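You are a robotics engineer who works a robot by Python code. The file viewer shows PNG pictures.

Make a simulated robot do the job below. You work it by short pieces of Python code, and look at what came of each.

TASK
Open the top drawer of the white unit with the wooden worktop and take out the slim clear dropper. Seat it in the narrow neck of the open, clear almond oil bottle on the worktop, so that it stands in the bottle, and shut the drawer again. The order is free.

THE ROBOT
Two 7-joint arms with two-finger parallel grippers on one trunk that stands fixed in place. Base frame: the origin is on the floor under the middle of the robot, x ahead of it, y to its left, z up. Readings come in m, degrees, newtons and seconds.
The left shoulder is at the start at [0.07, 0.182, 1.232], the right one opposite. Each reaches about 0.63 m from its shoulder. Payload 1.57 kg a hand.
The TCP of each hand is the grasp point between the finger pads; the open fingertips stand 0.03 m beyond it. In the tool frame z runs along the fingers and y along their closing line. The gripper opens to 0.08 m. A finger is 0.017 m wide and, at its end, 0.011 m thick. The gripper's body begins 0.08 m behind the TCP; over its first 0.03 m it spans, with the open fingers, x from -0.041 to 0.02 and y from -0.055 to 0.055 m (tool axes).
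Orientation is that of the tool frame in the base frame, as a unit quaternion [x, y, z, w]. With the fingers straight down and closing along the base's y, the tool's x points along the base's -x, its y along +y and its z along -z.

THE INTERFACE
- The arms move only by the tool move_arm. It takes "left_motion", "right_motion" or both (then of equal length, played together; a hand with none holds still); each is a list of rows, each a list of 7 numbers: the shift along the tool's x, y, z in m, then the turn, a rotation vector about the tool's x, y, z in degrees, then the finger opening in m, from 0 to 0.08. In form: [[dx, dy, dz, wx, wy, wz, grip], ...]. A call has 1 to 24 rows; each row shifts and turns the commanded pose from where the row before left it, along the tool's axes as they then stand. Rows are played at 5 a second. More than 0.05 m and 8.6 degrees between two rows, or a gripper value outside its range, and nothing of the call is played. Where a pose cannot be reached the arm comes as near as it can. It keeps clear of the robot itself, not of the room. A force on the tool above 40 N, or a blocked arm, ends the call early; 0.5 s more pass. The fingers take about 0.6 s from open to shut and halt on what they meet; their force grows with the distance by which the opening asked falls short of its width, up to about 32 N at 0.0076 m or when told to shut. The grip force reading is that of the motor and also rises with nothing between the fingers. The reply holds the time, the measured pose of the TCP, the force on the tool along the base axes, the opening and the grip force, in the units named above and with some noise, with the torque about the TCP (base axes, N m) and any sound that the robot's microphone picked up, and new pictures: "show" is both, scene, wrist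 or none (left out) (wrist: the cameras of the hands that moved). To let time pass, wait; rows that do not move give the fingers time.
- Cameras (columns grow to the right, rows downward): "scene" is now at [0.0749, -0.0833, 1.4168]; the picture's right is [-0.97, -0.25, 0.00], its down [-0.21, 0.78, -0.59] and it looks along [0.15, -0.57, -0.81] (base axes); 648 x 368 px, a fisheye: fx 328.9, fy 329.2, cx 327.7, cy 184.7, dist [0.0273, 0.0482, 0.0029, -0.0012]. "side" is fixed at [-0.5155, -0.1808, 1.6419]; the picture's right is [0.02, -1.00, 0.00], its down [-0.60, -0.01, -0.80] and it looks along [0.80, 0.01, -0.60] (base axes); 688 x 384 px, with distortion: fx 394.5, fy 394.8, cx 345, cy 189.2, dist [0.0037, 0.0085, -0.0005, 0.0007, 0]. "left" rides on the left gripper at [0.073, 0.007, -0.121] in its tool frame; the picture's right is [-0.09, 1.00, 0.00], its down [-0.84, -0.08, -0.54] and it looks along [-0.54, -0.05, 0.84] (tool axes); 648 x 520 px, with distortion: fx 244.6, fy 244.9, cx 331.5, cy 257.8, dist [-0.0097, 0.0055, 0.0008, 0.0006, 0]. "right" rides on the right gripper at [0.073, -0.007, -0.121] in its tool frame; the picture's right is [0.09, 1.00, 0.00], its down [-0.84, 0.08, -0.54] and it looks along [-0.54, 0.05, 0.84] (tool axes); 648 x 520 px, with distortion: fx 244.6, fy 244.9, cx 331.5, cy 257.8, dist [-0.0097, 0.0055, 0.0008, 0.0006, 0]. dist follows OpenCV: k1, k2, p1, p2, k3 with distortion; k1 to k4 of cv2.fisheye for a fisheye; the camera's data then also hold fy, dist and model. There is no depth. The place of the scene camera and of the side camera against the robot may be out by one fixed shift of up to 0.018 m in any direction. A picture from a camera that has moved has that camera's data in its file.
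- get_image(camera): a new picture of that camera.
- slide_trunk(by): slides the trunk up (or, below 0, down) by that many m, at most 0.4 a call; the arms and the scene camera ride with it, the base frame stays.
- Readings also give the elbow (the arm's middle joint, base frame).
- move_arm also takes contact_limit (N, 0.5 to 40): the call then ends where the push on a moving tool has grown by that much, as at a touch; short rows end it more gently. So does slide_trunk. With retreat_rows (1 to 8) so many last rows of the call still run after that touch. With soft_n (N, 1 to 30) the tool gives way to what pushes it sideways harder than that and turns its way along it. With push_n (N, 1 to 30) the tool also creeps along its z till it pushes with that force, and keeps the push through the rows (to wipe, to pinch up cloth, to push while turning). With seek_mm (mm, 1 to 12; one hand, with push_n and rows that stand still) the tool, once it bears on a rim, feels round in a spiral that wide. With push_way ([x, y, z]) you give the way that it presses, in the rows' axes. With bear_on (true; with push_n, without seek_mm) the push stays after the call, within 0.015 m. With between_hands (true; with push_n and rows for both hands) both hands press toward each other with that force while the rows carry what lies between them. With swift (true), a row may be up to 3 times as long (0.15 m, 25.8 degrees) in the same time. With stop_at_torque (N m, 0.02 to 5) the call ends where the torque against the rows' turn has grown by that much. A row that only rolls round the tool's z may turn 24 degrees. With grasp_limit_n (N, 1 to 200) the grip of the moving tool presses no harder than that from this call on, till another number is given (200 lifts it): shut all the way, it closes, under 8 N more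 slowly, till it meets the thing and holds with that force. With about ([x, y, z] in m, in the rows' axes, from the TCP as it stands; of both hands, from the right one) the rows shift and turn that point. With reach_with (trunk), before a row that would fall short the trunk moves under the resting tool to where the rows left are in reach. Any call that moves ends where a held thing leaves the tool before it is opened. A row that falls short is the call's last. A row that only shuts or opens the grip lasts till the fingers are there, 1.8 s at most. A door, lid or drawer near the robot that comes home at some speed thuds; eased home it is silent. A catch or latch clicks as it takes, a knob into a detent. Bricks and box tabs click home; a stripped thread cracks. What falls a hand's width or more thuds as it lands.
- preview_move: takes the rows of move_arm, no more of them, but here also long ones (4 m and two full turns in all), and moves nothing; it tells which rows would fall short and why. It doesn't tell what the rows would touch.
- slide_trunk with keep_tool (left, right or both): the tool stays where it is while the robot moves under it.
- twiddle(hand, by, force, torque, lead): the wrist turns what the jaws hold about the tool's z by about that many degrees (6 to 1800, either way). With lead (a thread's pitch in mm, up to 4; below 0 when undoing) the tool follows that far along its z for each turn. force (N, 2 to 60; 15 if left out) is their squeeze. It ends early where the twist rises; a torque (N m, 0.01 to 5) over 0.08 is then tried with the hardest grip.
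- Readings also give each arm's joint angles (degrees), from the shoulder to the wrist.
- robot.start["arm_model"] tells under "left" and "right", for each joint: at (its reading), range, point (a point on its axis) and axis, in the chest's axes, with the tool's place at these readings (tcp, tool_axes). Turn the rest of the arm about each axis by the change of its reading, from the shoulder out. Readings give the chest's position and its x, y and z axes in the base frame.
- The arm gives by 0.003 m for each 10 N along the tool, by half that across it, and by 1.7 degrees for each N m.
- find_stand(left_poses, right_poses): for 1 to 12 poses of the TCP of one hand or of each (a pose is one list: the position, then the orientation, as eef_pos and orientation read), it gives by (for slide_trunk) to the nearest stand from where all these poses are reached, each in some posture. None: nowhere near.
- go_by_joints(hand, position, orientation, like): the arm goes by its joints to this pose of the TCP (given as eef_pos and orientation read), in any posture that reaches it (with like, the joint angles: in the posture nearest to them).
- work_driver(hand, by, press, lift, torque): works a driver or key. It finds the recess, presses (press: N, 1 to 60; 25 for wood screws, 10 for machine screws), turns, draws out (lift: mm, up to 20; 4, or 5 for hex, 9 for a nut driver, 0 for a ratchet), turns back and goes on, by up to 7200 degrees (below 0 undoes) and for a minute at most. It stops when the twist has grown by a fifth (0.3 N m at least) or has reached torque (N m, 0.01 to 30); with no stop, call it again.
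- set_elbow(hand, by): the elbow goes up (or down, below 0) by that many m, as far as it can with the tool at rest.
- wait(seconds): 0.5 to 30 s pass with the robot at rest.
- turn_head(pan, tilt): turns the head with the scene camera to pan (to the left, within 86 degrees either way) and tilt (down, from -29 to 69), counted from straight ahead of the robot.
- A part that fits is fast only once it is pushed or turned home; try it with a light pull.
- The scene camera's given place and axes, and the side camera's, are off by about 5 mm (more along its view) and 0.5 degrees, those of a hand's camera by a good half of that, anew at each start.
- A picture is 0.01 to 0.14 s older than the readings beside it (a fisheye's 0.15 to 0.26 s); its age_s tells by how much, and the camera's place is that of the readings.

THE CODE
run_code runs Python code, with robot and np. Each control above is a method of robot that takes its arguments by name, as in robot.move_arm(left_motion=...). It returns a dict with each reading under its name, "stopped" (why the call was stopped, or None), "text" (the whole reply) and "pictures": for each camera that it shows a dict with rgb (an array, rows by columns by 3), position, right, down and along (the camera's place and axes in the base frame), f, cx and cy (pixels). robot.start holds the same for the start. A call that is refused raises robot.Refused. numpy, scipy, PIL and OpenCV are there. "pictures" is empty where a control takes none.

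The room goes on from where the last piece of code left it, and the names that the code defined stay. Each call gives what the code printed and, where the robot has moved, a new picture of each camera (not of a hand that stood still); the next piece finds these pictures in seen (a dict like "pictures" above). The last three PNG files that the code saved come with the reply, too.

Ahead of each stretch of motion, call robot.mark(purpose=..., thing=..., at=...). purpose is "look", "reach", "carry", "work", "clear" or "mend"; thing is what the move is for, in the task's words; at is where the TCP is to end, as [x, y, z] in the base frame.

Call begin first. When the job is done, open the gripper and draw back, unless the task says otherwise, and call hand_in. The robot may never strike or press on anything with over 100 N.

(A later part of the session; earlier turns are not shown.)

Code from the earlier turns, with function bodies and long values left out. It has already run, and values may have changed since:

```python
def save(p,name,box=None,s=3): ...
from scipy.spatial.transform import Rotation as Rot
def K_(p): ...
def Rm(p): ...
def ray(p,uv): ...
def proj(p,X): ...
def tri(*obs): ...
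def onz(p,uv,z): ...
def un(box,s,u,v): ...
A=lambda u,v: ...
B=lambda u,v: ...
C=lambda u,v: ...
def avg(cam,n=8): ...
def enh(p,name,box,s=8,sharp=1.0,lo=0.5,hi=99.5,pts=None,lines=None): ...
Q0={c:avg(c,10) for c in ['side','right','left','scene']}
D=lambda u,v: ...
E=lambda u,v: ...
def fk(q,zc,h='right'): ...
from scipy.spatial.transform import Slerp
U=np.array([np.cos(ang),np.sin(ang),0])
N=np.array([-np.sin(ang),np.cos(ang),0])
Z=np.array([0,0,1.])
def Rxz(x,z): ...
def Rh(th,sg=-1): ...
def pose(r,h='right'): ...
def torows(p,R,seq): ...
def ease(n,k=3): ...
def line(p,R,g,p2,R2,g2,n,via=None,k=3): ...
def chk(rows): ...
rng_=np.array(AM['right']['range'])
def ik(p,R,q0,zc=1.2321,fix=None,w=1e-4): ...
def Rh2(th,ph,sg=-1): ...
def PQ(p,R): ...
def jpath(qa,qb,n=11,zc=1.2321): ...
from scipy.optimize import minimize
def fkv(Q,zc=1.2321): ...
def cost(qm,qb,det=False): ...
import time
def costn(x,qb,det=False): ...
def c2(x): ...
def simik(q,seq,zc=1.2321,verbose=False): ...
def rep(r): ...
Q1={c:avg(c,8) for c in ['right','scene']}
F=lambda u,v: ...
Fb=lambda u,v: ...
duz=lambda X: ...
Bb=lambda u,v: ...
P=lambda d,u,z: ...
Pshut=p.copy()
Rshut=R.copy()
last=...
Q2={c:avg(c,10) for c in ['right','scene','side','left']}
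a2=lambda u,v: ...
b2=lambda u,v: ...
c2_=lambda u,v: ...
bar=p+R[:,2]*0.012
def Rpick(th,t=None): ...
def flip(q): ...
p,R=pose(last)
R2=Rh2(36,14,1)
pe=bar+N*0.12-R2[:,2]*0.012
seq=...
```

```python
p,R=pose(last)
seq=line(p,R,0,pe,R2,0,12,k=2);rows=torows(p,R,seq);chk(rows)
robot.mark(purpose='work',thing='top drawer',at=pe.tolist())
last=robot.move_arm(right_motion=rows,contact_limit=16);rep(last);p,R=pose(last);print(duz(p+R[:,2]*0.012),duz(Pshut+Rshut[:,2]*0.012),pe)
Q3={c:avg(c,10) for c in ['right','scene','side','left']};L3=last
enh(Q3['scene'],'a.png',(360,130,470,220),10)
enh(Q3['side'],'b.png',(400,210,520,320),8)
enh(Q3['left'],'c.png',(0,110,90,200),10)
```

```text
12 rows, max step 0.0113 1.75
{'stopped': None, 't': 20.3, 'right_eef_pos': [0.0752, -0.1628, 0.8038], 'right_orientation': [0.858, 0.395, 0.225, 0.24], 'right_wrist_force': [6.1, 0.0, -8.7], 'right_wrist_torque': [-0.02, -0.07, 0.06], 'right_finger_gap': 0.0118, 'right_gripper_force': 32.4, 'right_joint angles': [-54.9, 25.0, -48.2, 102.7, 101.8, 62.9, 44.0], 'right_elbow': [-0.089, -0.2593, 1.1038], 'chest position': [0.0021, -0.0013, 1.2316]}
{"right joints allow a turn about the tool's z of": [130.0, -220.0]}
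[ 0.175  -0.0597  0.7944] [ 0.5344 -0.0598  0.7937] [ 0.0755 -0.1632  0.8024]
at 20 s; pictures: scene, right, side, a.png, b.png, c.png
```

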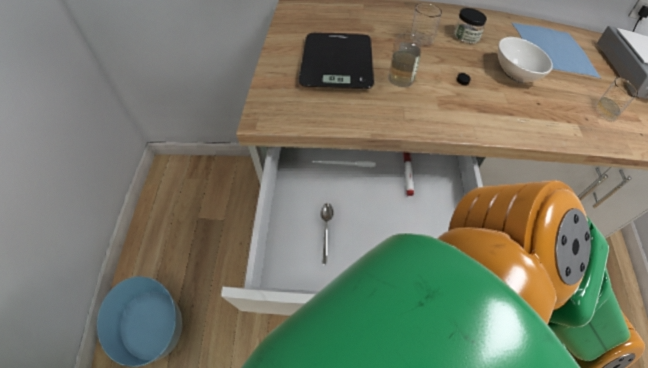

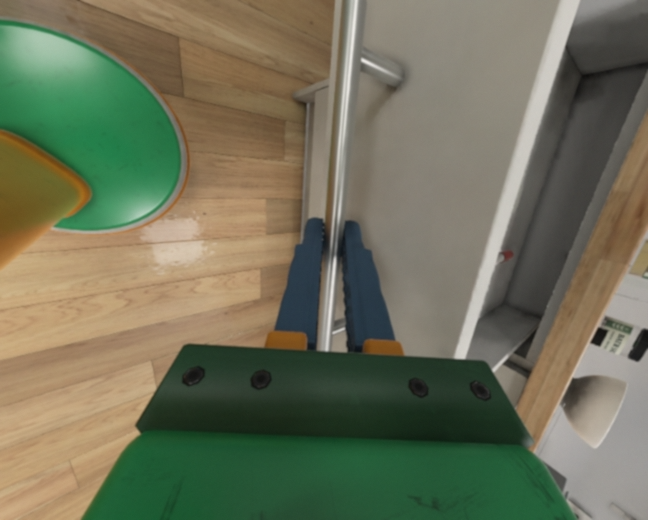

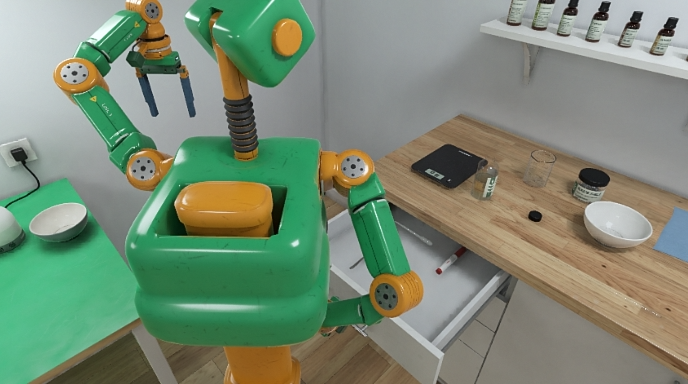

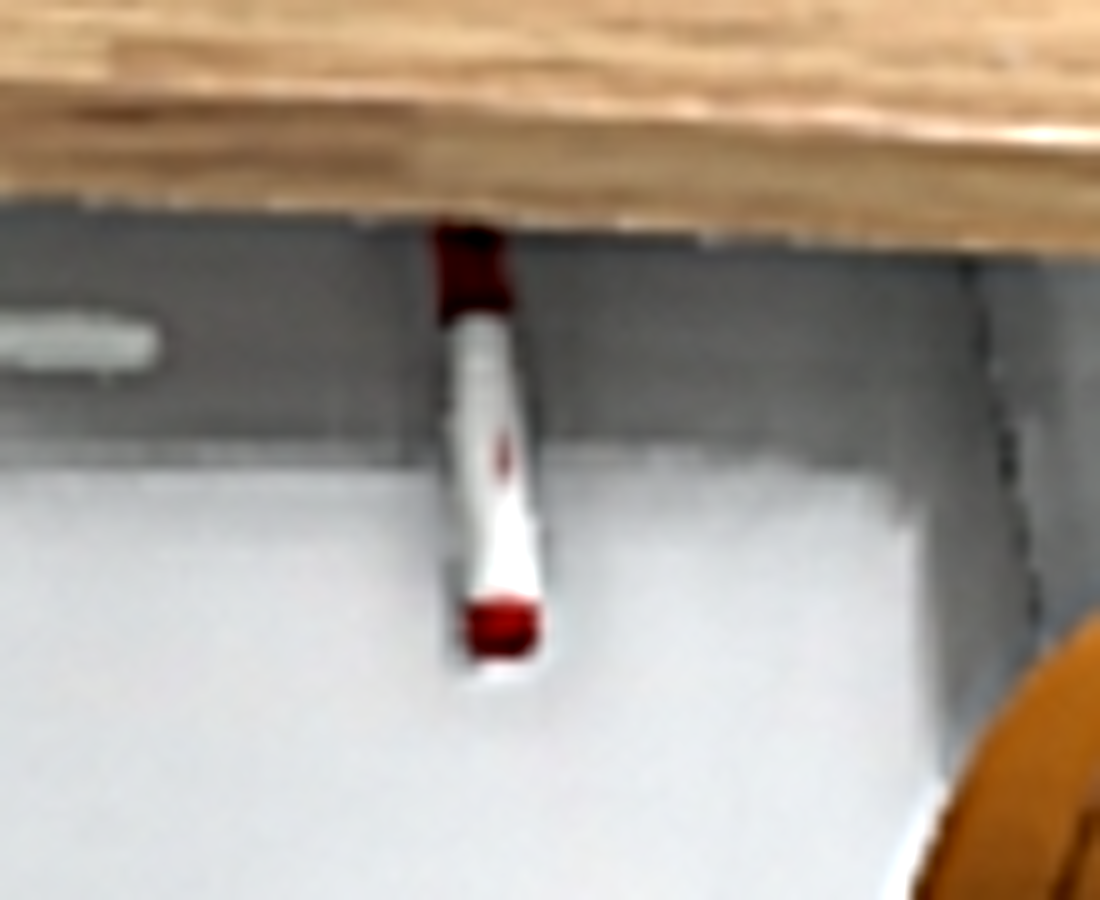

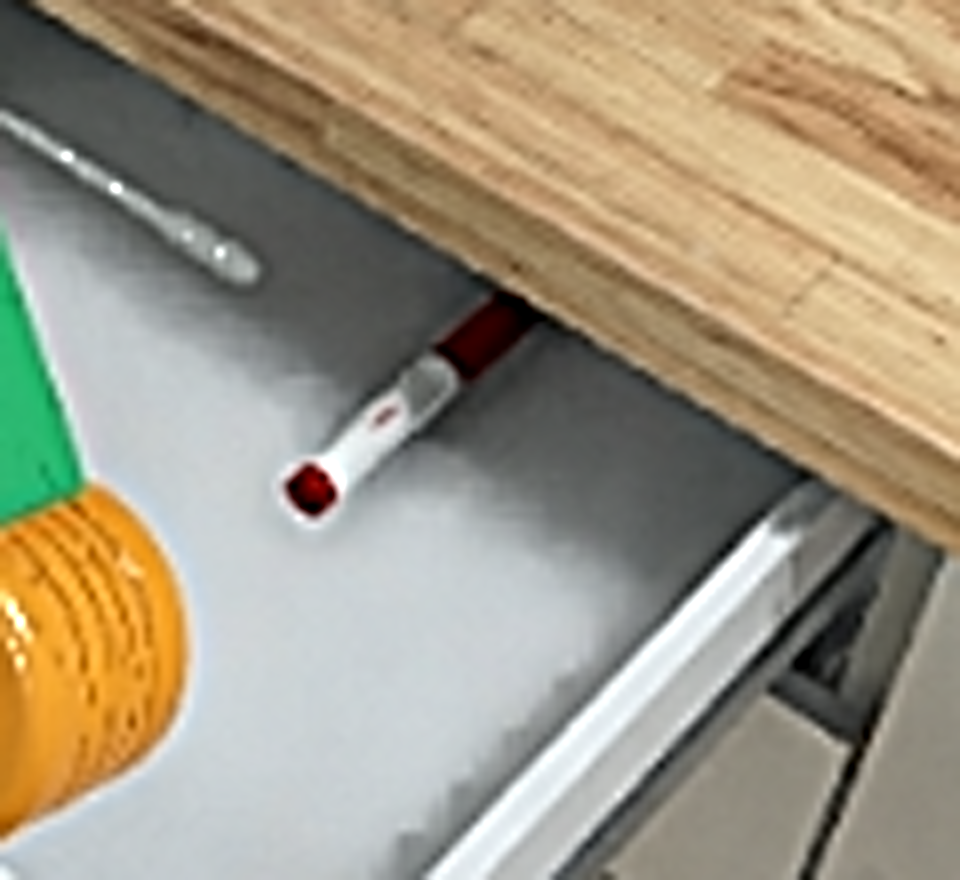

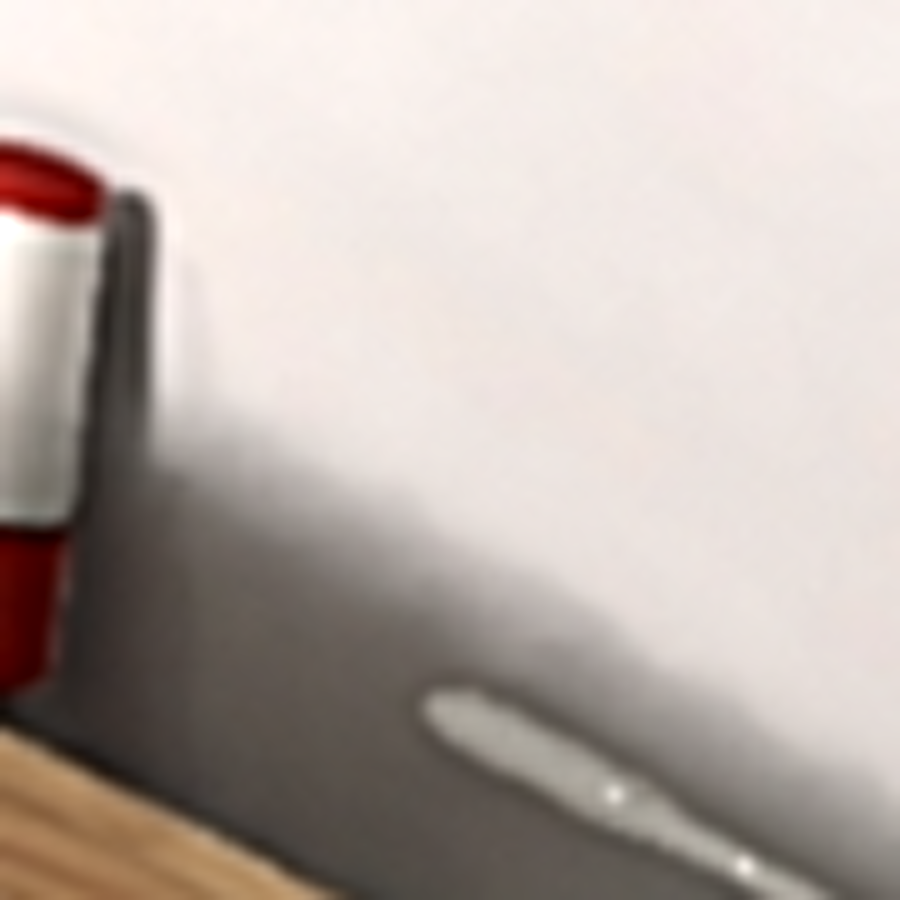

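```python
enh(Q3['scene'],'a.png',(295,140,395,185),12)
enh(Q3['left'],'b.png',(30,160,140,240),10)
enh(Q3['right'],'c.png',(440,0,648,420),3)
```

```text
at 20 s; pictures: a.png, b.png, c.png
```

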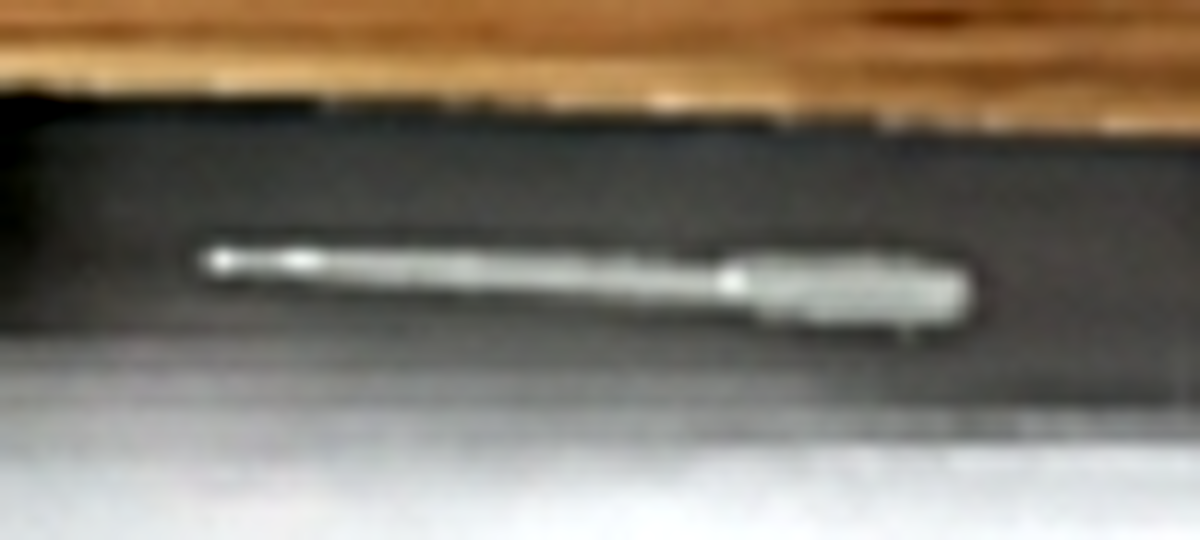

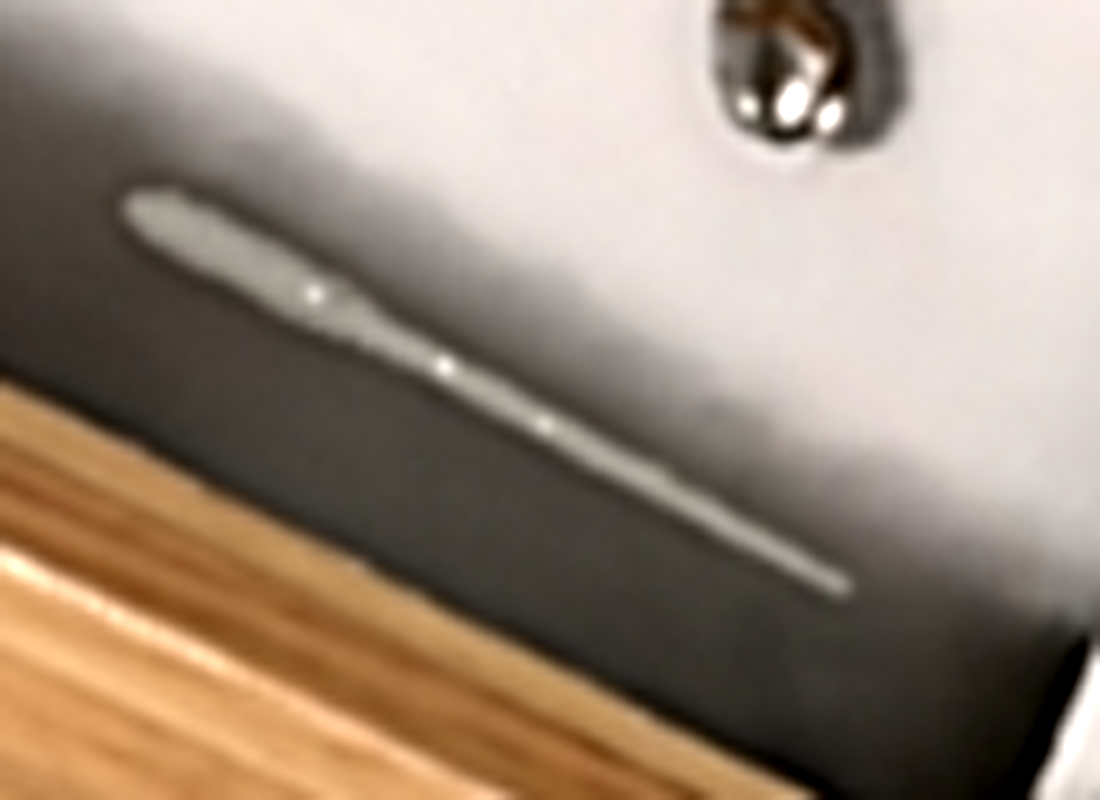

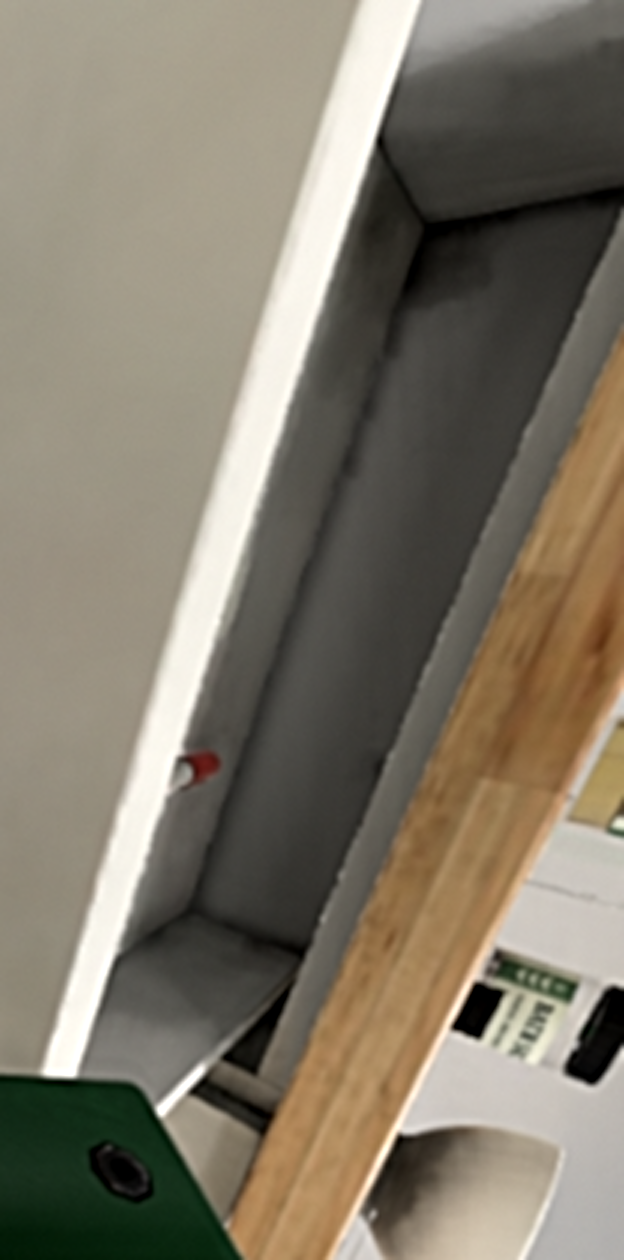

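```python
a3=lambda u,v:(Q3['scene'],un((295,140),12,u,v));b3=lambda u,v:(Q3['left'],un((30,160),10,u,v));s3=lambda u,v:(Q3['side'],un((400,210),8,u,v));r3=lambda u,v:(Q3['right'],un((440,0),3,u,v))
for nm,obs in [('bulb end',(a3(972,293),b3(125,200),s3(258,275))),('bulb end',(b3(125,200),s3(258,275))),('bulb start',(a3(725,283),b3(365,322),s3(165,218))),('tip',(a3(205,260),b3(850,587)))]:
    X,e=tri(*obs);print(nm,X,duz(X),e)
for z in [0.755,0.762]:
    print(z,[duz(onz(*o,z)) for o in (a3(972,293),a3(205,260),b3(125,200),b3(850,587),s3(258,275),s3(0,117))])
for z in [0.745,0.755]: print('back corners',duz(onz(*r3(424,224),z)),duz(onz(*r3(192,910),z)))
def ond(p,uv,dd):
    o,d=ray(p,uv);return o+d*(dd+o@N)/(-d@N)
print('worktop top edge',duz(ond(*r3(530,880),0.537)),'under',duz(ond(*r3(385,880),0.537)),'rail under',duz(ond(*r3(338,880),0.585)))
print('edge',duz(tri((Q1['right'],(493,220)),(Q1['right'],(493,221)))[0]))
def plane_dz(p,uv):
    o,d=ray(p,uv);return duz(o)[[0,2]],duz(d)[[0,2]]
def cross2(a,b):
    t=np.linalg.solve(np.array([a[1],-b[1]]).T,b[0]-a[0]);return a[0]+a[1]*t[0]
print('top edge',cross2(plane_dz(*Fb(130,370)),plane_dz(*B(900,350))),cross2(plane_dz(*Fb(130,370)),plane_dz(*r3(530,880))))
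p,R=pose(last);bar=p+R[:,2]*0.012
for th,ph in [(36,14),(25,14),(15,14),(25,22),(15,22),(30,30),(15,30),(5,25)]:
    R2=Rh2(th,ph,1);sl=Slerp([0,1],Rot.from_matrix([R,R2]))
    seq=[]
    for i in range(1,8):
        Ri=sl(min(1,i/5)).as_matrix();seq.append((bar+N*0.02*i-Ri[:,2]*0.012,Ri,0))
    print(th,ph,robot.preview_move(right_motion=torows(p,R,seq))['text'][:140])
    q=simik(last['right_joint angles'],seq)[4];print(q.round(0),fkv(q)[2][0,[3,5]].ravel())
```

```text
bulb end [ 0.3681 -0.4391  0.7713] [ 0.5706 -0.0522  0.7713] [0.0074, 0.0018, 0.0065]
bulb end [ 0.3646 -0.4361  0.771 ] [ 0.566  -0.0525  0.771 ] [0.0029, 0.0029]
bulb start [ 0.4029 -0.4071  0.7677] [ 0.5727 -0.005   0.7677] [0.008, 0.0032, 0.0059]
tip [ 0.483  -0.3373  0.763 ] [0.5804 0.101  0.763 ] [0.0045, 0.0045]
0.755 [array([ 0.5915, -0.0542,  0.755 ]), array([0.5914, 0.1034, 0.755 ]), array([ 0.5852, -0.0658,  0.755 ]), array([0.5822, 0.097 , 0.755 ]), array([ 0.5768, -0.0456,  0.755 ]), array([0.5757, 0.0843, 0.755 ])]
0.762 [array([ 0.5864, -0.0532,  0.762 ]), array([0.5863, 0.1027, 0.762 ]), array([ 0.5785, -0.0606,  0.762 ]), array([0.5756, 0.1003, 0.762 ]), array([ 0.5704, -0.0492,  0.762 ]), array([0.5693, 0.0797, 0.762 ])]
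back corners [0.786  0.2022 0.745 ] [ 0.8137 -0.3008  0.745 ]
back corners [0.7428 0.1886 0.755 ] [ 0.7688 -0.2835  0.755 ]
worktop top edge [ 0.537  -0.1275  0.9118] under [ 0.537  -0.1458  0.8723] rail under [ 0.585  -0.1668  0.852 ]
edge [ 0.3506 -0.0316  0.9202]
top edge [0.5253 0.9169] [0.7141 0.9134]
36 14 right hand would fall short: row 2, 3, 4, 5, 6, 7 (row 2: the arm would meet the robot's body; short by 0.009 m and 0.0 degrees; no clear po
[-56.   9. -58.  80.  87.  72.  56.] [-0.1048 -0.1983  1.0999 -0.1166 -0.0441  0.9687]
25 14 right hand would fall short: row 3, 4, 5, 6, 7 (row 3: the arm would meet the robot's body; short by 0.012 m and 1.0 degrees; no clear postu
[-59.  17. -56.  97.  99.  63.  47.] [-0.1073 -0.2305  1.1115 -0.0913 -0.0691  0.9896]
15 14 right hand would fall short: row 5, 6, 7 (row 5: the arm would meet the robot's body; short by 0.017 m and 3.0 degrees; no clear posture rea
[-60.  25. -53. 109. 115.  56.  38.] [-0.1022 -0.257   1.1177 -0.0663 -0.094   1.0025]
25 22 right hand would fall short: row 4, 5, 6, 7 (row 4: the arm would meet the robot's body; short by 0.01 m and 1.0 degrees; no clear posture r
[-58.  22. -59.  93.  91.  59.  59.] [-0.1009 -0.2485  1.1108 -0.1092 -0.0929  0.9809]
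15 22 right hand would fall short: row 5, 6, 7 (row 5: the arm would meet the robot's body; short by 0.008 m and 2.0 degrees; no clear posture rea
[-59.  30. -56. 105. 104.  51.  53.] [-0.0945 -0.2751  1.1195 -0.0853 -0.1166  0.9932]
30 30 right hand would fall short: row 4, 5, 6, 7 (row 4: the arm would meet the robot's body; short by 0.009 m and 2.0 degrees; no clear posture 
[-54.  22. -63.  81.  78.  64.  73.] [-0.0942 -0.247   1.1011 -0.1353 -0.1062  0.9609]
15 30 right hand would fall short: row 6, 7 (row 6: the arm would meet the robot's body; short by 0.019 m and 0.0 degrees; no clear posture reache
[-57.  34. -59.  99.  91.  48.  70.] [-0.0847 -0.2877  1.1168 -0.1024 -0.1389  0.9801]
5 25 right hand would fall short: row 6, 7 (row 6: the arm would meet the robot's body; short by 0.006 m and 0.0 degrees; no clear posture reache
[-59.  38. -53. 111. 114.  40.  54.] [-0.0789 -0.304   1.1256 -0.0674 -0.1494  0.9948]
at 20 s; pictures: scene, side
```

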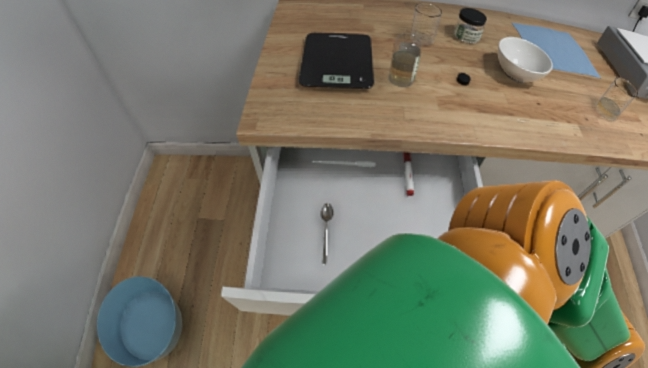

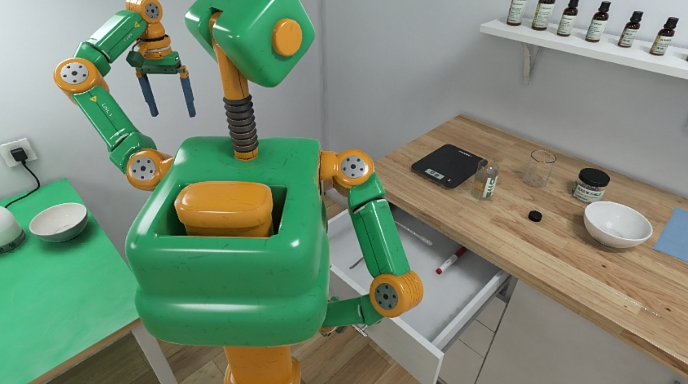

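```python
p,R=pose(last)
def totool(pic,uv,pR,z):
    o,d=ray(pic,uv);o=pR[1].T@(o-pR[0]);d=pR[1].T@d;return o+d*(z-o[2])/d[2]
print('body edge',[totool(Q3['right'],uv,(p,R),-0.088) for uv in [(185,345),(484,360)]])
print('front top',duz(ond(*r3(200,540),0.208)),duz(ond(*r3(250,540),0.226)),duz(ond(Q2['right'],(499,170),0.328)))
print('wt edge',cross2(plane_dz(*Fb(130,370)),plane_dz(*B(915,350))),cross2(plane_dz(*r3(530,880)),plane_dz(*B(915,350))))
for th,ph in [(16,18),(16,21),(12,18)]:
    R2=Rh2(th,ph,1);pe=bar+N*0.088-R2[:,2]*0.012
    c=np.array([pe+R2@[-0.041,y,-0.08] for y in np.linspace(-0.055,0.055,23)]);c=np.array([duz(x-bar-N*0.088) for x in c]);print('body low edge',c[c[:,0]>0.025][:,[0,2]].ravel())
    R3=Rh2(20,35,1)
    seq=[(pe,R2,0),(pe-R2[:,2]*0.03,R2,0.028),(P(0.07,-0.16,0.89),R3,0.028),(P(0.22,-0.16,0.93),R3,0.03)]
    print(th,ph,robot.preview_move(right_motion=torows(p,R,seq))['text'][:240])
    fine=[];a=(p,R,0)
    for b in seq: fine+=line(*a,*b,4,k=0);a=b
    Qs=simik(last['right_joint angles'],fine)[3::4];print(np.hstack([Qs.round(0),fkv(Qs)[2][:,[3,5]].reshape(-1,6).round(2)]))
enh(Q0['right'],'a.png',(260,110,380,270),7,lines=[[P(d,-0.2,0.912),P(d,0.2,0.912)] for d in (0.525,0.537)])
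```

```text
body edge [array([ 0.0292, -0.0333, -0.088 ]), array([ 0.0303,  0.0291, -0.088 ])]
front top [ 0.208  -0.0155  0.8664] [ 0.226  -0.0144  0.8672] [ 0.328  -0.0126  0.869 ]
wt edge [0.5197 0.917 ] [0.5209 0.9117]
body low edge [0.0274 0.0857 0.0322 0.0871]
16 18 right hand would fall short: row 3 (row 3: the arm would meet the robot's body; short by 0.079 m and 13.0 degrees; another posture of the arm reaches the last pose; with reach_with the robot looks for a place from which the rows are in reac
[[-60.    29.   -53.   108.   111.    53.    44.    -0.1   -0.27   1.12  -0.07  -0.11   1.  ]
 [-65.    31.   -55.   114.   107.    56.    44.    -0.1   -0.28   1.14  -0.08  -0.11   1.02]
 [-74.    47.   -64.    95.    67.    71.    92.    -0.08  -0.33   1.18  -0.19  -0.21   1.05]
 [-81.    89.   -57.   121.    82.    79.   102.     0.05  -0.4    1.22  -0.08  -0.31   1.09]]
body low edge [0.0284 0.0822 0.0332 0.0836]
16 21 right hand would fall short: row 3 (row 3: the arm would meet the robot's body; short by 0.081 m and 12.0 degrees; another posture of the arm reaches the last pose; with reach_with the robot looks for a place from which the rows are in reac
[[-59.    30.   -54.   107.   107.    51.    50.    -0.09  -0.28   1.12  -0.08  -0.12   0.99]
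 [-65.    33.   -56.   112.   103.    54.    50.    -0.1   -0.29   1.14  -0.09  -0.12   1.02]
 [-73.    47.   -64.    95.    67.    71.    91.    -0.08  -0.33   1.18  -0.19  -0.21   1.05]
 [-80.    89.   -57.   121.    82.    79.   102.     0.05  -0.4    1.22  -0.08  -0.31   1.09]]
body low edge [0.0285 0.0825 0.0333 0.0836 0.0382 0.0846]
12 18 every row is in reach
[[-60.    31.   -52.   112.   118.    51.    41.    -0.09  -0.28   1.12  -0.06  -0.12   1.  ]
 [-65.    34.   -53.   118.   114.    54.    42.    -0.1   -0.29   1.14  -0.07  -0.12   1.03]
 [-75.    46.   -62.    95.    66.    70.    92.    -0.09  -0.33   1.18  -0.19  -0.21   1.05]
 [-83.    89.   -54.   121.    82.    79.   102.     0.05  -0.4    1.22  -0.08  -0.31   1.09]]
at 20 s; pictures: scene, side, a.png
```

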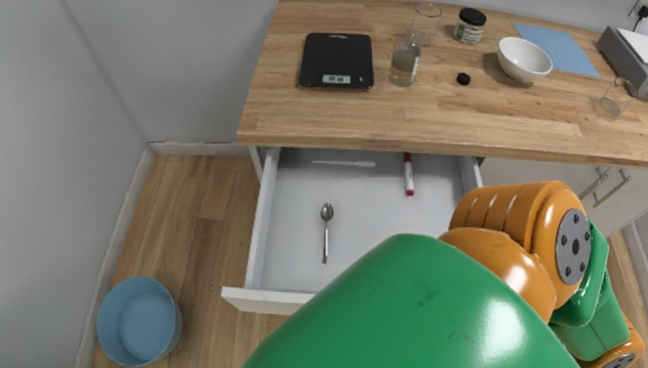

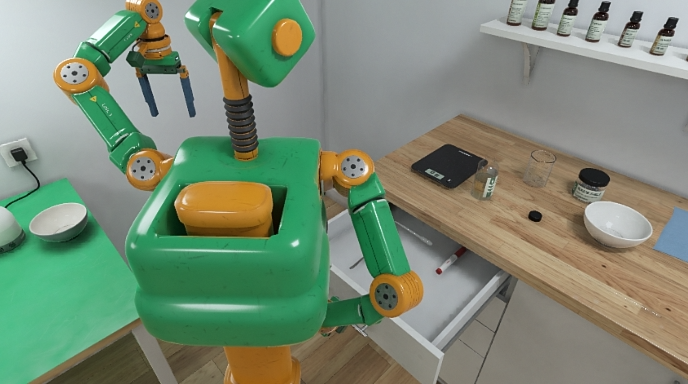

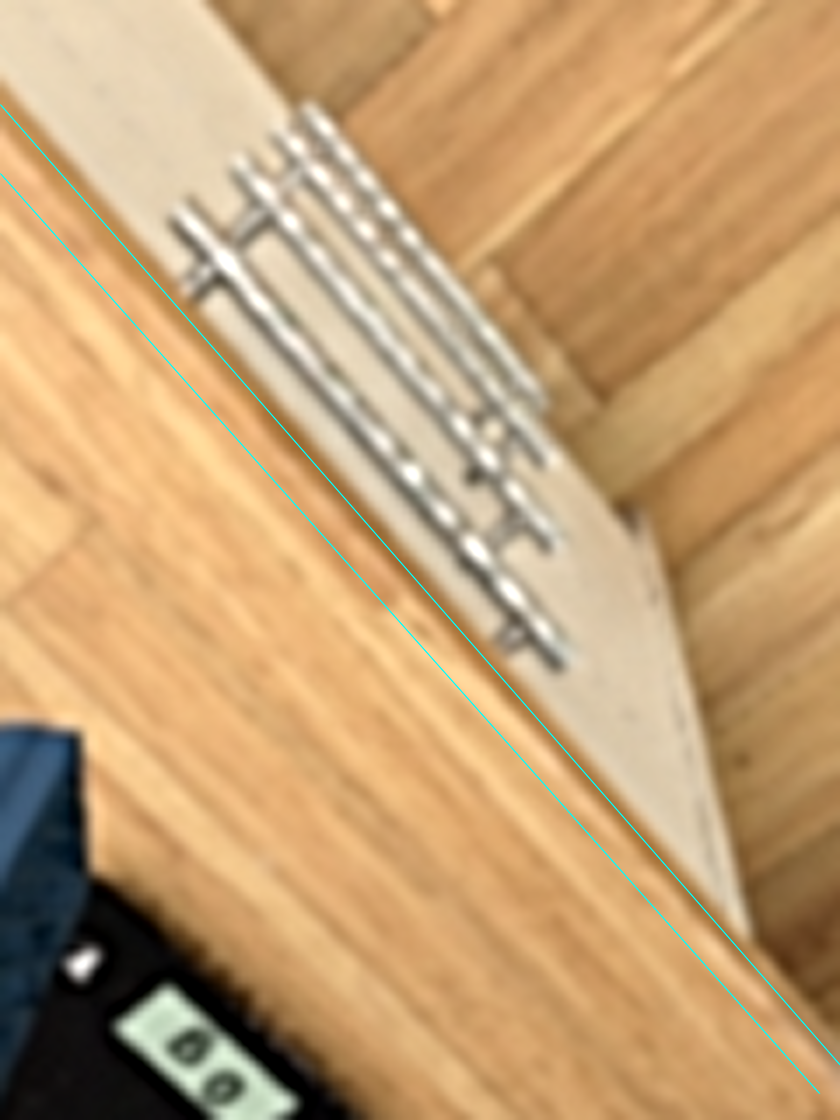

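```python
p,R=pose(last);bar=p+R[:,2]*0.012
R2=Rh2(13,18,1);pe=bar+N*0.085-R2[:,2]*0.012
seq=line(p,R,0,pe,R2,0,10,k=2);rows=torows(p,R,seq);chk(rows)
pv=robot.preview_move(right_motion=rows);print(pv['text'])
if 'every row' in pv['text']:
    robot.mark(purpose='work',thing='top drawer',at=pe.tolist())
    last=robot.move_arm(right_motion=rows,contact_limit=14);rep(last);p,R=pose(last);print(duz(p+R[:,2]*0.012),pe)
    Q4={c:avg(c,10) for c in ['right','scene','side','left']};L4=last
    enh(Q4['scene'],'a.png',(295,165,395,210),12)
    enh(Q4['left'],'b.png',(40,130,150,210),10)
```

```text
10 rows, max step 0.0096 2.79
every row is in reach
{'stopped': None, 't': 24.1, 'right_eef_pos': [0.0182, -0.1079, 0.8053], 'right_orientation': [0.9, 0.392, 0.187, 0.043], 'right_wrist_force': [6.7, -1.1, -5.1], 'right_wrist_torque': [-0.09, -0.03, -0.06], 'right_finger_gap': 0.0118, 'right_gripper_force': 31.5, 'right_joint angles': [-50.9, 36.1, -63.5, 111.7, 119.2, 59.1, 47.6], 'right_elbow': [-0.0684, -0.2927, 1.1066], 'chest position': [0.0017, -0.0008, 1.2316]}
{"right joints allow a turn about the tool's z of": [130.0, -30.0]}
[ 0.0915 -0.06    0.7942] [ 0.0174 -0.1065  0.8055]
at 24 s; pictures: scene, right, side, a.png, b.png
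```

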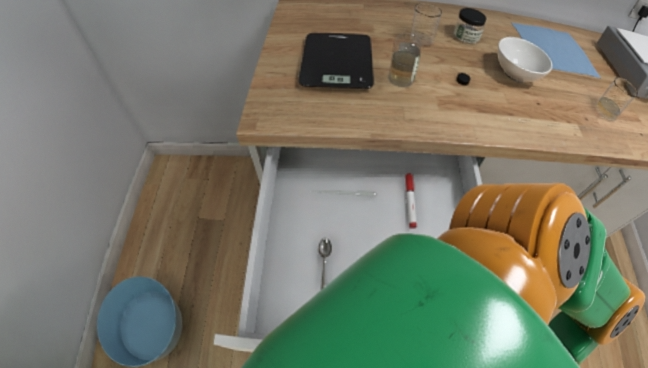

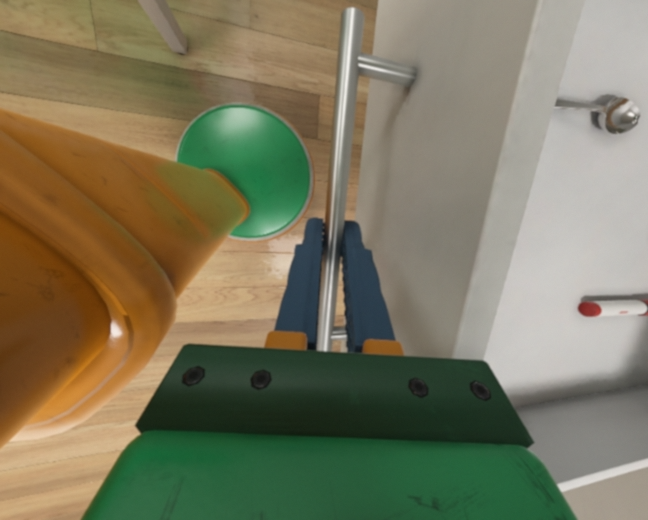

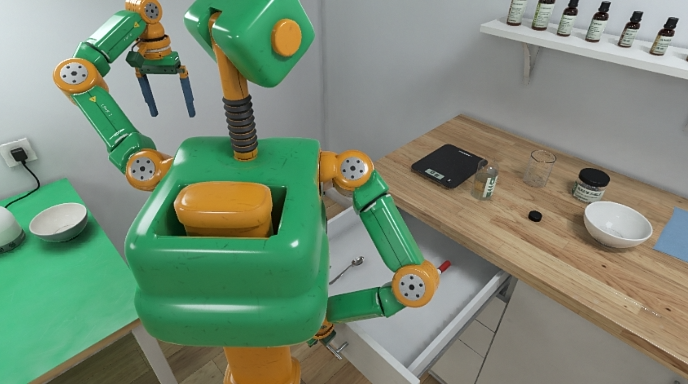

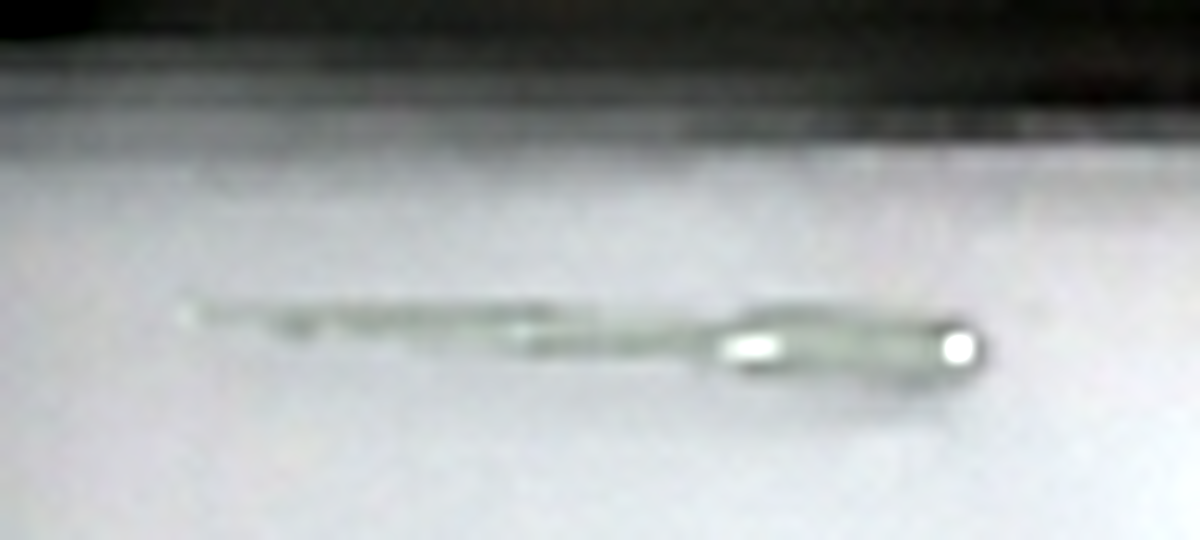

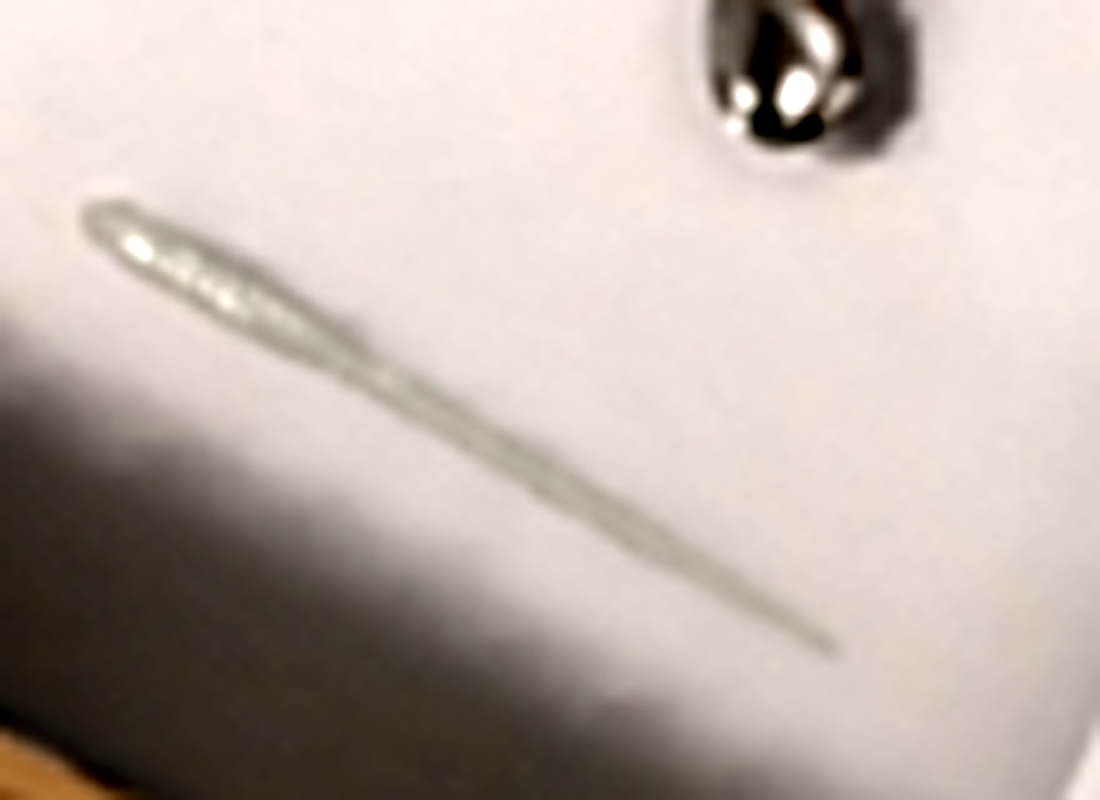

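```python
a4=lambda u,v:(Q4['scene'],un((295,165),12,u,v));b4=lambda u,v:(Q4['left'],un((40,130),10,u,v))
for nm,obs in [('bulb end',(a4(985,350),b4(82,208))),('tip',(a4(182,310),b4(840,652)))]:
    X,e=tri(*obs);print(nm,X,duz(X),e,[duz(onz(*o,0.762)) for o in obs])
DUZ=np.array([-N,U,Z])
def handsph(g):
    s=[]
    for sy in (1,-1):
        for z in np.linspace(0.023,-0.07,7): s.append([0,sy*(g/2+0.005),z,0.009])
    for x in (-0.028,0.007):
        for y in (-0.03,0,0.03): s.append([x,y,-0.095,0.018])
    for z in (-0.13,-0.17,-0.21): s.append([0,0,z,0.037])
    s+= [[0.078,-0.007,-0.13,0.026],[0.05,0,-0.135,0.02]]
    return np.array(s)
def boxd(X,lo,hi):
    q=np.maximum(np.array(lo)-X,X-np.array(hi));return np.linalg.norm(np.maximum(q,0),axis=-1)+np.minimum(q.max(-1),0)
def furn(op):
    f=0.566-op
    return {'front':([f,-0.31,0.726],[f+0.019,0.23,0.868]),'handle':([f-0.039,-0.145,0.788],[f,0.06,0.80]),'sideR':([f,-0.295,0.74],[0.6,-0.272,0.845]),'sideL':([f,0.188,0.74],[0.6,0.21,0.845]),'floor':([f,-0.29,0.74],[0.7,0.2,0.757]),'top':([0.531,-1.2,0.872],[1.15,0.26,0.913]),'body':([0.566,-1.2,0],[1.15,0.24,0.88]),'bottle':([0.68,-0.132,0.91],[0.742,-0.07,1.047])}
def clear(p,R,g,op=0.443,skip=()):
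    hs=handsph(g);X=p[:,None]+np.einsum('nij,kj->nki',R,hs[:,:3]);Y=X@DUZ.T
    return {k:(boxd(Y,*b)-hs[:,3]) for k,b in furn(op).items() if k not in skip},X,hs[:,3]
def showclear(seq,op=0.443):
    c=[clear(a[None],b[None],g,op)[0] for a,b,g in seq]
    print({k:(round(min(x[k].min() for x in c),3),int(np.argmin([x[k].min() for x in c]))) for k in c[0]})
from scipy.interpolate import BSpline
def spl(W,n):
    k=min(3,len(W)-1);t=np.r_[[0]*k,np.linspace(0,1,len(W)-k+1),[1]*k];return BSpline(t,W,k)(np.linspace(0,1,n))
def selfpen(X,rad,pts):
    arm=np.concatenate([pts[:,3:4]+(pts[:,5:6]-pts[:,3:4])*s for s in (0,.33,.66)]+[(pts[:,1:2]+pts[:,3:4])/2],1)
    XX=np.concatenate([X,arm],1);rr=np.r_[rad,[0.035]*4]
    return np.minimum(boxd(XX,[-0.19,-0.125,1.06],[0.125,0.125,1.3]),boxd(XX,[-0.14,-0.055,0],[-0.04,0.055,1.3]))-rr
def pcost(x,qa,qb,op=0.443,det=False):
    Q=spl(np.vstack([qa,x.reshape(-1,7)*50,qb]),36);p,R,pts=fkv(Q)
    dp=np.linalg.norm(np.diff(p,axis=0),axis=1);da=np.linalg.norm((R[1:]-R[:-1]).reshape(-1,9),axis=1)/2**.5;dq=np.linalg.norm(np.radians(np.diff(Q,axis=0)),axis=1)
    c,X,rad=clear(p,R,0.03,op);pen=sum((np.maximum(0,0.022-v)**2).sum() for v in c.values())*300
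    pen2=(np.maximum(0,0.025-selfpen(X,rad,pts))**2).sum()*100
    if det: return dp.sum(),np.degrees(da.sum()),pen,pen2
    return np.sqrt(35*((dp+0.1*da+0.03*dq)**2).sum())+pen+pen2
p,R=pose(last);qa=simik(last['right_joint angles'],[(p-R[:,2]*0.03+N*0.003,R,0)])[0]
Rk=Rh2(9,28,-1);Gd=P(0.493,-0.04,0.764);Pk=Gd-Rk[:,2]*0.026+Z*0.065+N*0.025
for q3 in [-20,0,20,40]:
    qk,e=ik(Pk,Rk,[-20,50,q3,80,40,-50,-50],1.2321,(2,q3));print(qk.round(0),round(e,4),fk(qk,1.2321)[2][[3,5]].ravel(),ik(Gd-Rk[:,2]*0.026,Rk,qk))
qk,e=ik(Pk,Rk,[-20,50,0,80,40,-50,-50],1.2321,(2,5))
t0=time.time();K=5
x0=np.concatenate([qa+(qk-qa)*(j+1)/(K+1) for j in range(K)])/50
r=minimize(pcost,x0,args=(qa,qk),method='L-BFGS-B',bounds=np.tile(rng_+[6,-6],(K,1))/50,options={'maxiter':200})
print(time.time()-t0,pcost(r.x,qa,qk,det=True));Wq=np.vstack([qa,r.x.reshape(-1,7)*50,qk])
Q=spl(Wq,14);pp,RR,pts=fkv(Q)
for q,a,b in zip(Q,pp,RR): print(q.round(0),duz(a).round(3),'z',duz(b[:,2]).round(2),'x',duz(b[:,0]).round(2))
```

```text
bulb end [ 0.3114 -0.3841  0.7712] [ 0.4916 -0.0531  0.7712] [0.0046, 0.0046] [array([ 0.5022, -0.0533,  0.762 ]), array([ 0.4936, -0.0598,  0.762 ])]
tip [ 0.4258 -0.2824  0.7585] [0.5011 0.0997 0.7585] [0.004, 0.004] [array([0.5035, 0.1008, 0.762 ]), array([0.4934, 0.101 , 0.762 ])]
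[-28.  82. -20.  89. 121. -20. -80.] 0.0 [ 0.07   -0.3976  1.1874  0.2026 -0.4138  1.0348] (array([ -2.5255,  56.2252, -24.55  ,  56.3562, 109.0723, -37.0668, -95.3833]), np.float64(5.027349489690563e-07))
[-36.  71.   0.  89. 100. -31. -71.] 0.0 [ 0.0455 -0.3889  1.1607  0.2026 -0.4138  1.0348] (array([ -5.3832,  51.0177, -11.492 ,  56.3598,  96.9553, -42.8174, -93.3118]), np.float64(2.671859653930757e-07))
[-28.  47.  20.  89.  76. -57. -72.] 0.0 [ 0.0208 -0.3476  1.0956  0.2026 -0.4138  1.0348] (array([ -5.7871,  41.163 ,   8.2621,  56.3659,  78.2941, -53.4373, -93.8986]), np.float64(3.597167988986311e-07))
[-12.  24.  40.  89.  53. -82. -85.] 0.0 [ 0.0459 -0.285   1.0392  0.2026 -0.4138  1.0348] (array([   1.0267,   26.8746,   35.0405,   56.3743,   52.1687,  -68.4978, -101.8048]), np.float64(3.2510922342023096e-07))
6.004529714584351 (np.float64(0.4374489572341089), np.float64(186.72669750530582), np.float64(0.20093317715142436), np.float64(0.11389606129911133))
[-56.  38. -65. 118. 115.  63.  47.] [ 0.08  -0.073  0.833] z [ 0.21  0.31 -0.93] x [-0.07  0.95  0.3 ]
[-57. 100. -41. 130. 124.  39.  88.] [ 0.286 -0.091  0.864] z [ 0.12  0.41 -0.91] x [-0.19  0.91  0.38]
[-55. 114. -35. 133. 131.  33.  87.] [ 0.313 -0.065  0.881] z [ 0.07  0.38 -0.92] x [-0.36  0.87  0.34]
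[-52. 105. -37. 130. 134.  34.  67.] [ 0.32  -0.073  0.869] z [ 0.14  0.39 -0.91] x [-0.51  0.82  0.27]
[-50.  98. -38. 125. 131.  32.  53.] [ 0.329 -0.075  0.857] z [ 0.18  0.41 -0.89] x [-0.67  0.72  0.2 ]
[-48.  99. -35. 120. 126.  26.  48.] [ 0.353 -0.068  0.855] z [ 0.18  0.44 -0.88] x [-0.82  0.56  0.12]
[-48. 102. -30. 115. 120.  18.  45.] [ 0.383 -0.061  0.859] z [ 0.16  0.44 -0.88] x [-0.93  0.36  0.02]
[-49. 102. -24. 110. 116.  11.  37.] [ 0.408 -0.057  0.86 ] z [ 0.15  0.43 -0.89] x [-0.98  0.15 -0.09]
[-49.  98. -18. 105. 116.   5.  22.] [ 0.425 -0.055  0.857] z [ 0.16  0.43 -0.89] x [-0.98 -0.05 -0.2 ]
[-49.  92. -13. 101. 117.  -2.   3.] [ 0.436 -0.054  0.853] z [ 0.17  0.44 -0.88] x [-0.92 -0.26 -0.31]
[-46.  85.  -9.  97. 115. -10. -15.] [ 0.446 -0.053  0.852] z [ 0.17  0.46 -0.87] x [-0.78 -0.47 -0.4 ]
[-42.  79.  -5.  93. 109. -19. -32.] [ 0.456 -0.052  0.852] z [ 0.15  0.47 -0.87] x [-0.57 -0.68 -0.47]
[-38.  72.  -1.  90. 101. -29. -49.] [ 0.463 -0.052  0.852] z [ 0.14  0.47 -0.87] x [-0.28 -0.83 -0.49]
[-36.  66.   5.  89.  94. -36. -70.] [ 0.464 -0.052  0.852] z [ 0.14  0.47 -0.87] x [ 0.07 -0.88 -0.46]
at 24 s; pictures: none, as the robot has not moved
```

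```python
from scipy.interpolate import PchipInterpolator
def Rroll(th,ph,roll): return Rh2(th,ph,1)@Rot.from_rotvec([0,0,-roll],degrees=True).as_matrix()
def keypath(keys):
    k=np.array(keys,float);f=PchipInterpolator(k[:,0],k[:,1:])
    return [(P(*v[:3]),Rroll(*v[3:6]),v[6]) for v in f(np.arange(int(k[0,0])+1,int(k[-1,0])+1))]
p,R=pose(last);d0=duz(p);print(d0)
for th,ph,uu in [(10,28,-0.17),(5,28,-0.17),(10,35,-0.15),(0,25,-0.18),(5,35,-0.14)]:
    keys=[[0,*d0,13,18,0,0.028],[3,d0[0]-0.008,d0[1]-0.015,d0[2]+0.028,12,20,0,0.028],[9,0.095,uu,0.912,th,ph,0,0.028],[13,0.2,uu,0.922,th,ph,20,0.028],[22,0.35,-0.11,0.90,9,28,88,0.03],[35,*duz(Pk),9,28,180,0.032]]
    seq=keypath(keys);showclear(seq)
    sub=seq[1::2]+[seq[-1],(Gd-Rk[:,2]*0.026,Rk,0.03)]
    print(th,ph,uu,robot.preview_move(right_motion=torows(p,R,sub))['text'][:200]);chk(torows(p,R,seq))
```

```text
[ 0.0889 -0.0637  0.8053]
{'front': (np.float64(0.006), 0), 'handle': (np.float64(-0.012), 0), 'sideR': (np.float64(0.097), 33), 'sideL': (np.float64(0.22), 34), 'floor': (np.float64(0.033), 0), 'top': (np.float64(0.037), 34), 'body': (np.float64(0.069), 34), 'bottle': (np.float64(0.181), 34)}
10 28 -0.17 every row is in reach
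35 rows, max step 0.0334 8.05
{'front': (np.float64(0.006), 0), 'handle': (np.float64(-0.012), 0), 'sideR': (np.float64(0.097), 33), 'sideL': (np.float64(0.22), 34), 'floor': (np.float64(0.033), 0), 'top': (np.float64(0.037), 34), 'body': (np.float64(0.069), 34), 'bottle': (np.float64(0.181), 34)}
5 28 -0.17 every row is in reach
35 rows, max step 0.0334 8.44
{'front': (np.float64(0.006), 0), 'handle': (np.float64(-0.012), 0), 'sideR': (np.float64(0.096), 32), 'sideL': (np.float64(0.22), 34), 'floor': (np.float64(0.033), 0), 'top': (np.float64(0.037), 34), 'body': (np.float64(0.069), 34), 'bottle': (np.float64(0.181), 34)}
10 35 -0.15 every row is in reach
35 rows, max step 0.0334 8.12
{'front': (np.float64(0.006), 0), 'handle': (np.float64(-0.012), 0), 'sideR': (np.float64(0.098), 33), 'sideL': (np.float64(0.22), 34), 'floor': (np.float64(0.033), 0), 'top': (np.float64(0.037), 34), 'body': (np.float64(0.069), 34), 'bottle': (np.float64(0.181), 34)}
0 25 -0.18 every row is in reach
35 rows, max step 0.0334 8.87
{'front': (np.float64(0.006), 0), 'handle': (np.float64(-0.012), 0), 'sideR': (np.float64(0.095), 32), 'sideL': (np.float64(0.22), 34), 'floor': (np.float64(0.033), 0), 'top': (np.float64(0.037), 34), 'body': (np.float64(0.069), 34), 'bottle': (np.float64(0.181), 34)}
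5 35 -0.14 right hand would fall short: row 18, 19 (row 18: joint 1 at its end (1 is at the shoulder); short by 0.01 m and 7.0 degrees; another posture of the arm reaches the last pose; with reach_with the robot
35 rows, max step 0.0334 8.53
at 24 s; pictures: scene, side
```

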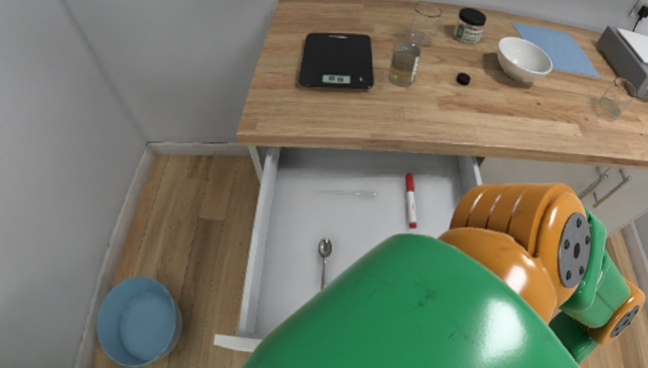

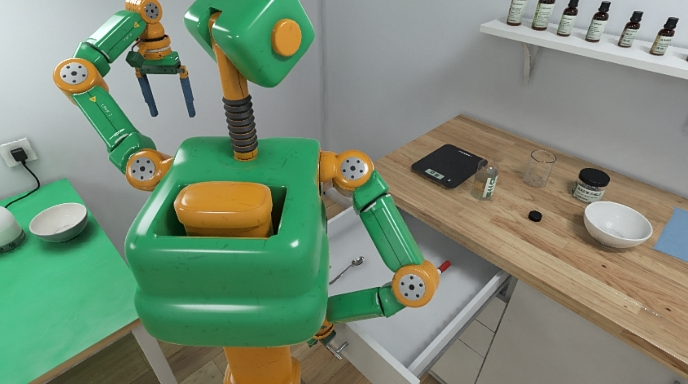

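```python
th,ph,uu=9,28,-0.17
keys=[[0,*d0,13,18,0,0.028],[3,d0[0]-0.008,d0[1]-0.012,d0[2]+0.028,12,20,0,0.028],[9,0.093,uu,0.917,th,ph,0,0.028],[13,0.19,uu,0.924,th,ph,20,0.028],[20,0.335,-0.115,0.902,9,28,76,0.028],[23,0.36,-0.10,0.896,9,28,92,0.028]]
seq=keypath(keys)
print([round(float(clear(a[None],b[None],g)[0]['front'].min()),3) for a,b,g in seq])
seq=[(p,R,0.028)]+seq;rows=torows(p,R,seq);chk(rows)
pv=robot.preview_move(right_motion=rows);print(pv['text'])
if 'every row' in pv['text']:
    robot.mark(purpose='reach',thing='slim clear dropper',at=(Gd-Rk[:,2]*0.026).tolist())
    last=robot.move_arm(right_motion=rows);rep(last);print(duz(pose(last)[0]))
    Q5={c:avg(c,6) for c in ['right']};L5=last
```

```text
[0.006, 0.009, 0.01, 0.01, 0.009, 0.008, 0.01, 0.019, 0.024, 0.026, 0.022, 0.022, 0.036, 0.056, 0.078, 0.102, 0.126, 0.147, 0.145, 0.145, 0.147, 0.148, 0.15]
24 rows, max step 0.0307 8.92
every row is in reach
Traceback (most recent call last):
  File "code32", line 10, in <module>
    last=robot.move_arm(right_motion=rows);rep(last);print(duz(pose(last)[0]))
Refused: row 17 steps farther than a row can; nothing moved
at 24 s; pictures: scene, side
```

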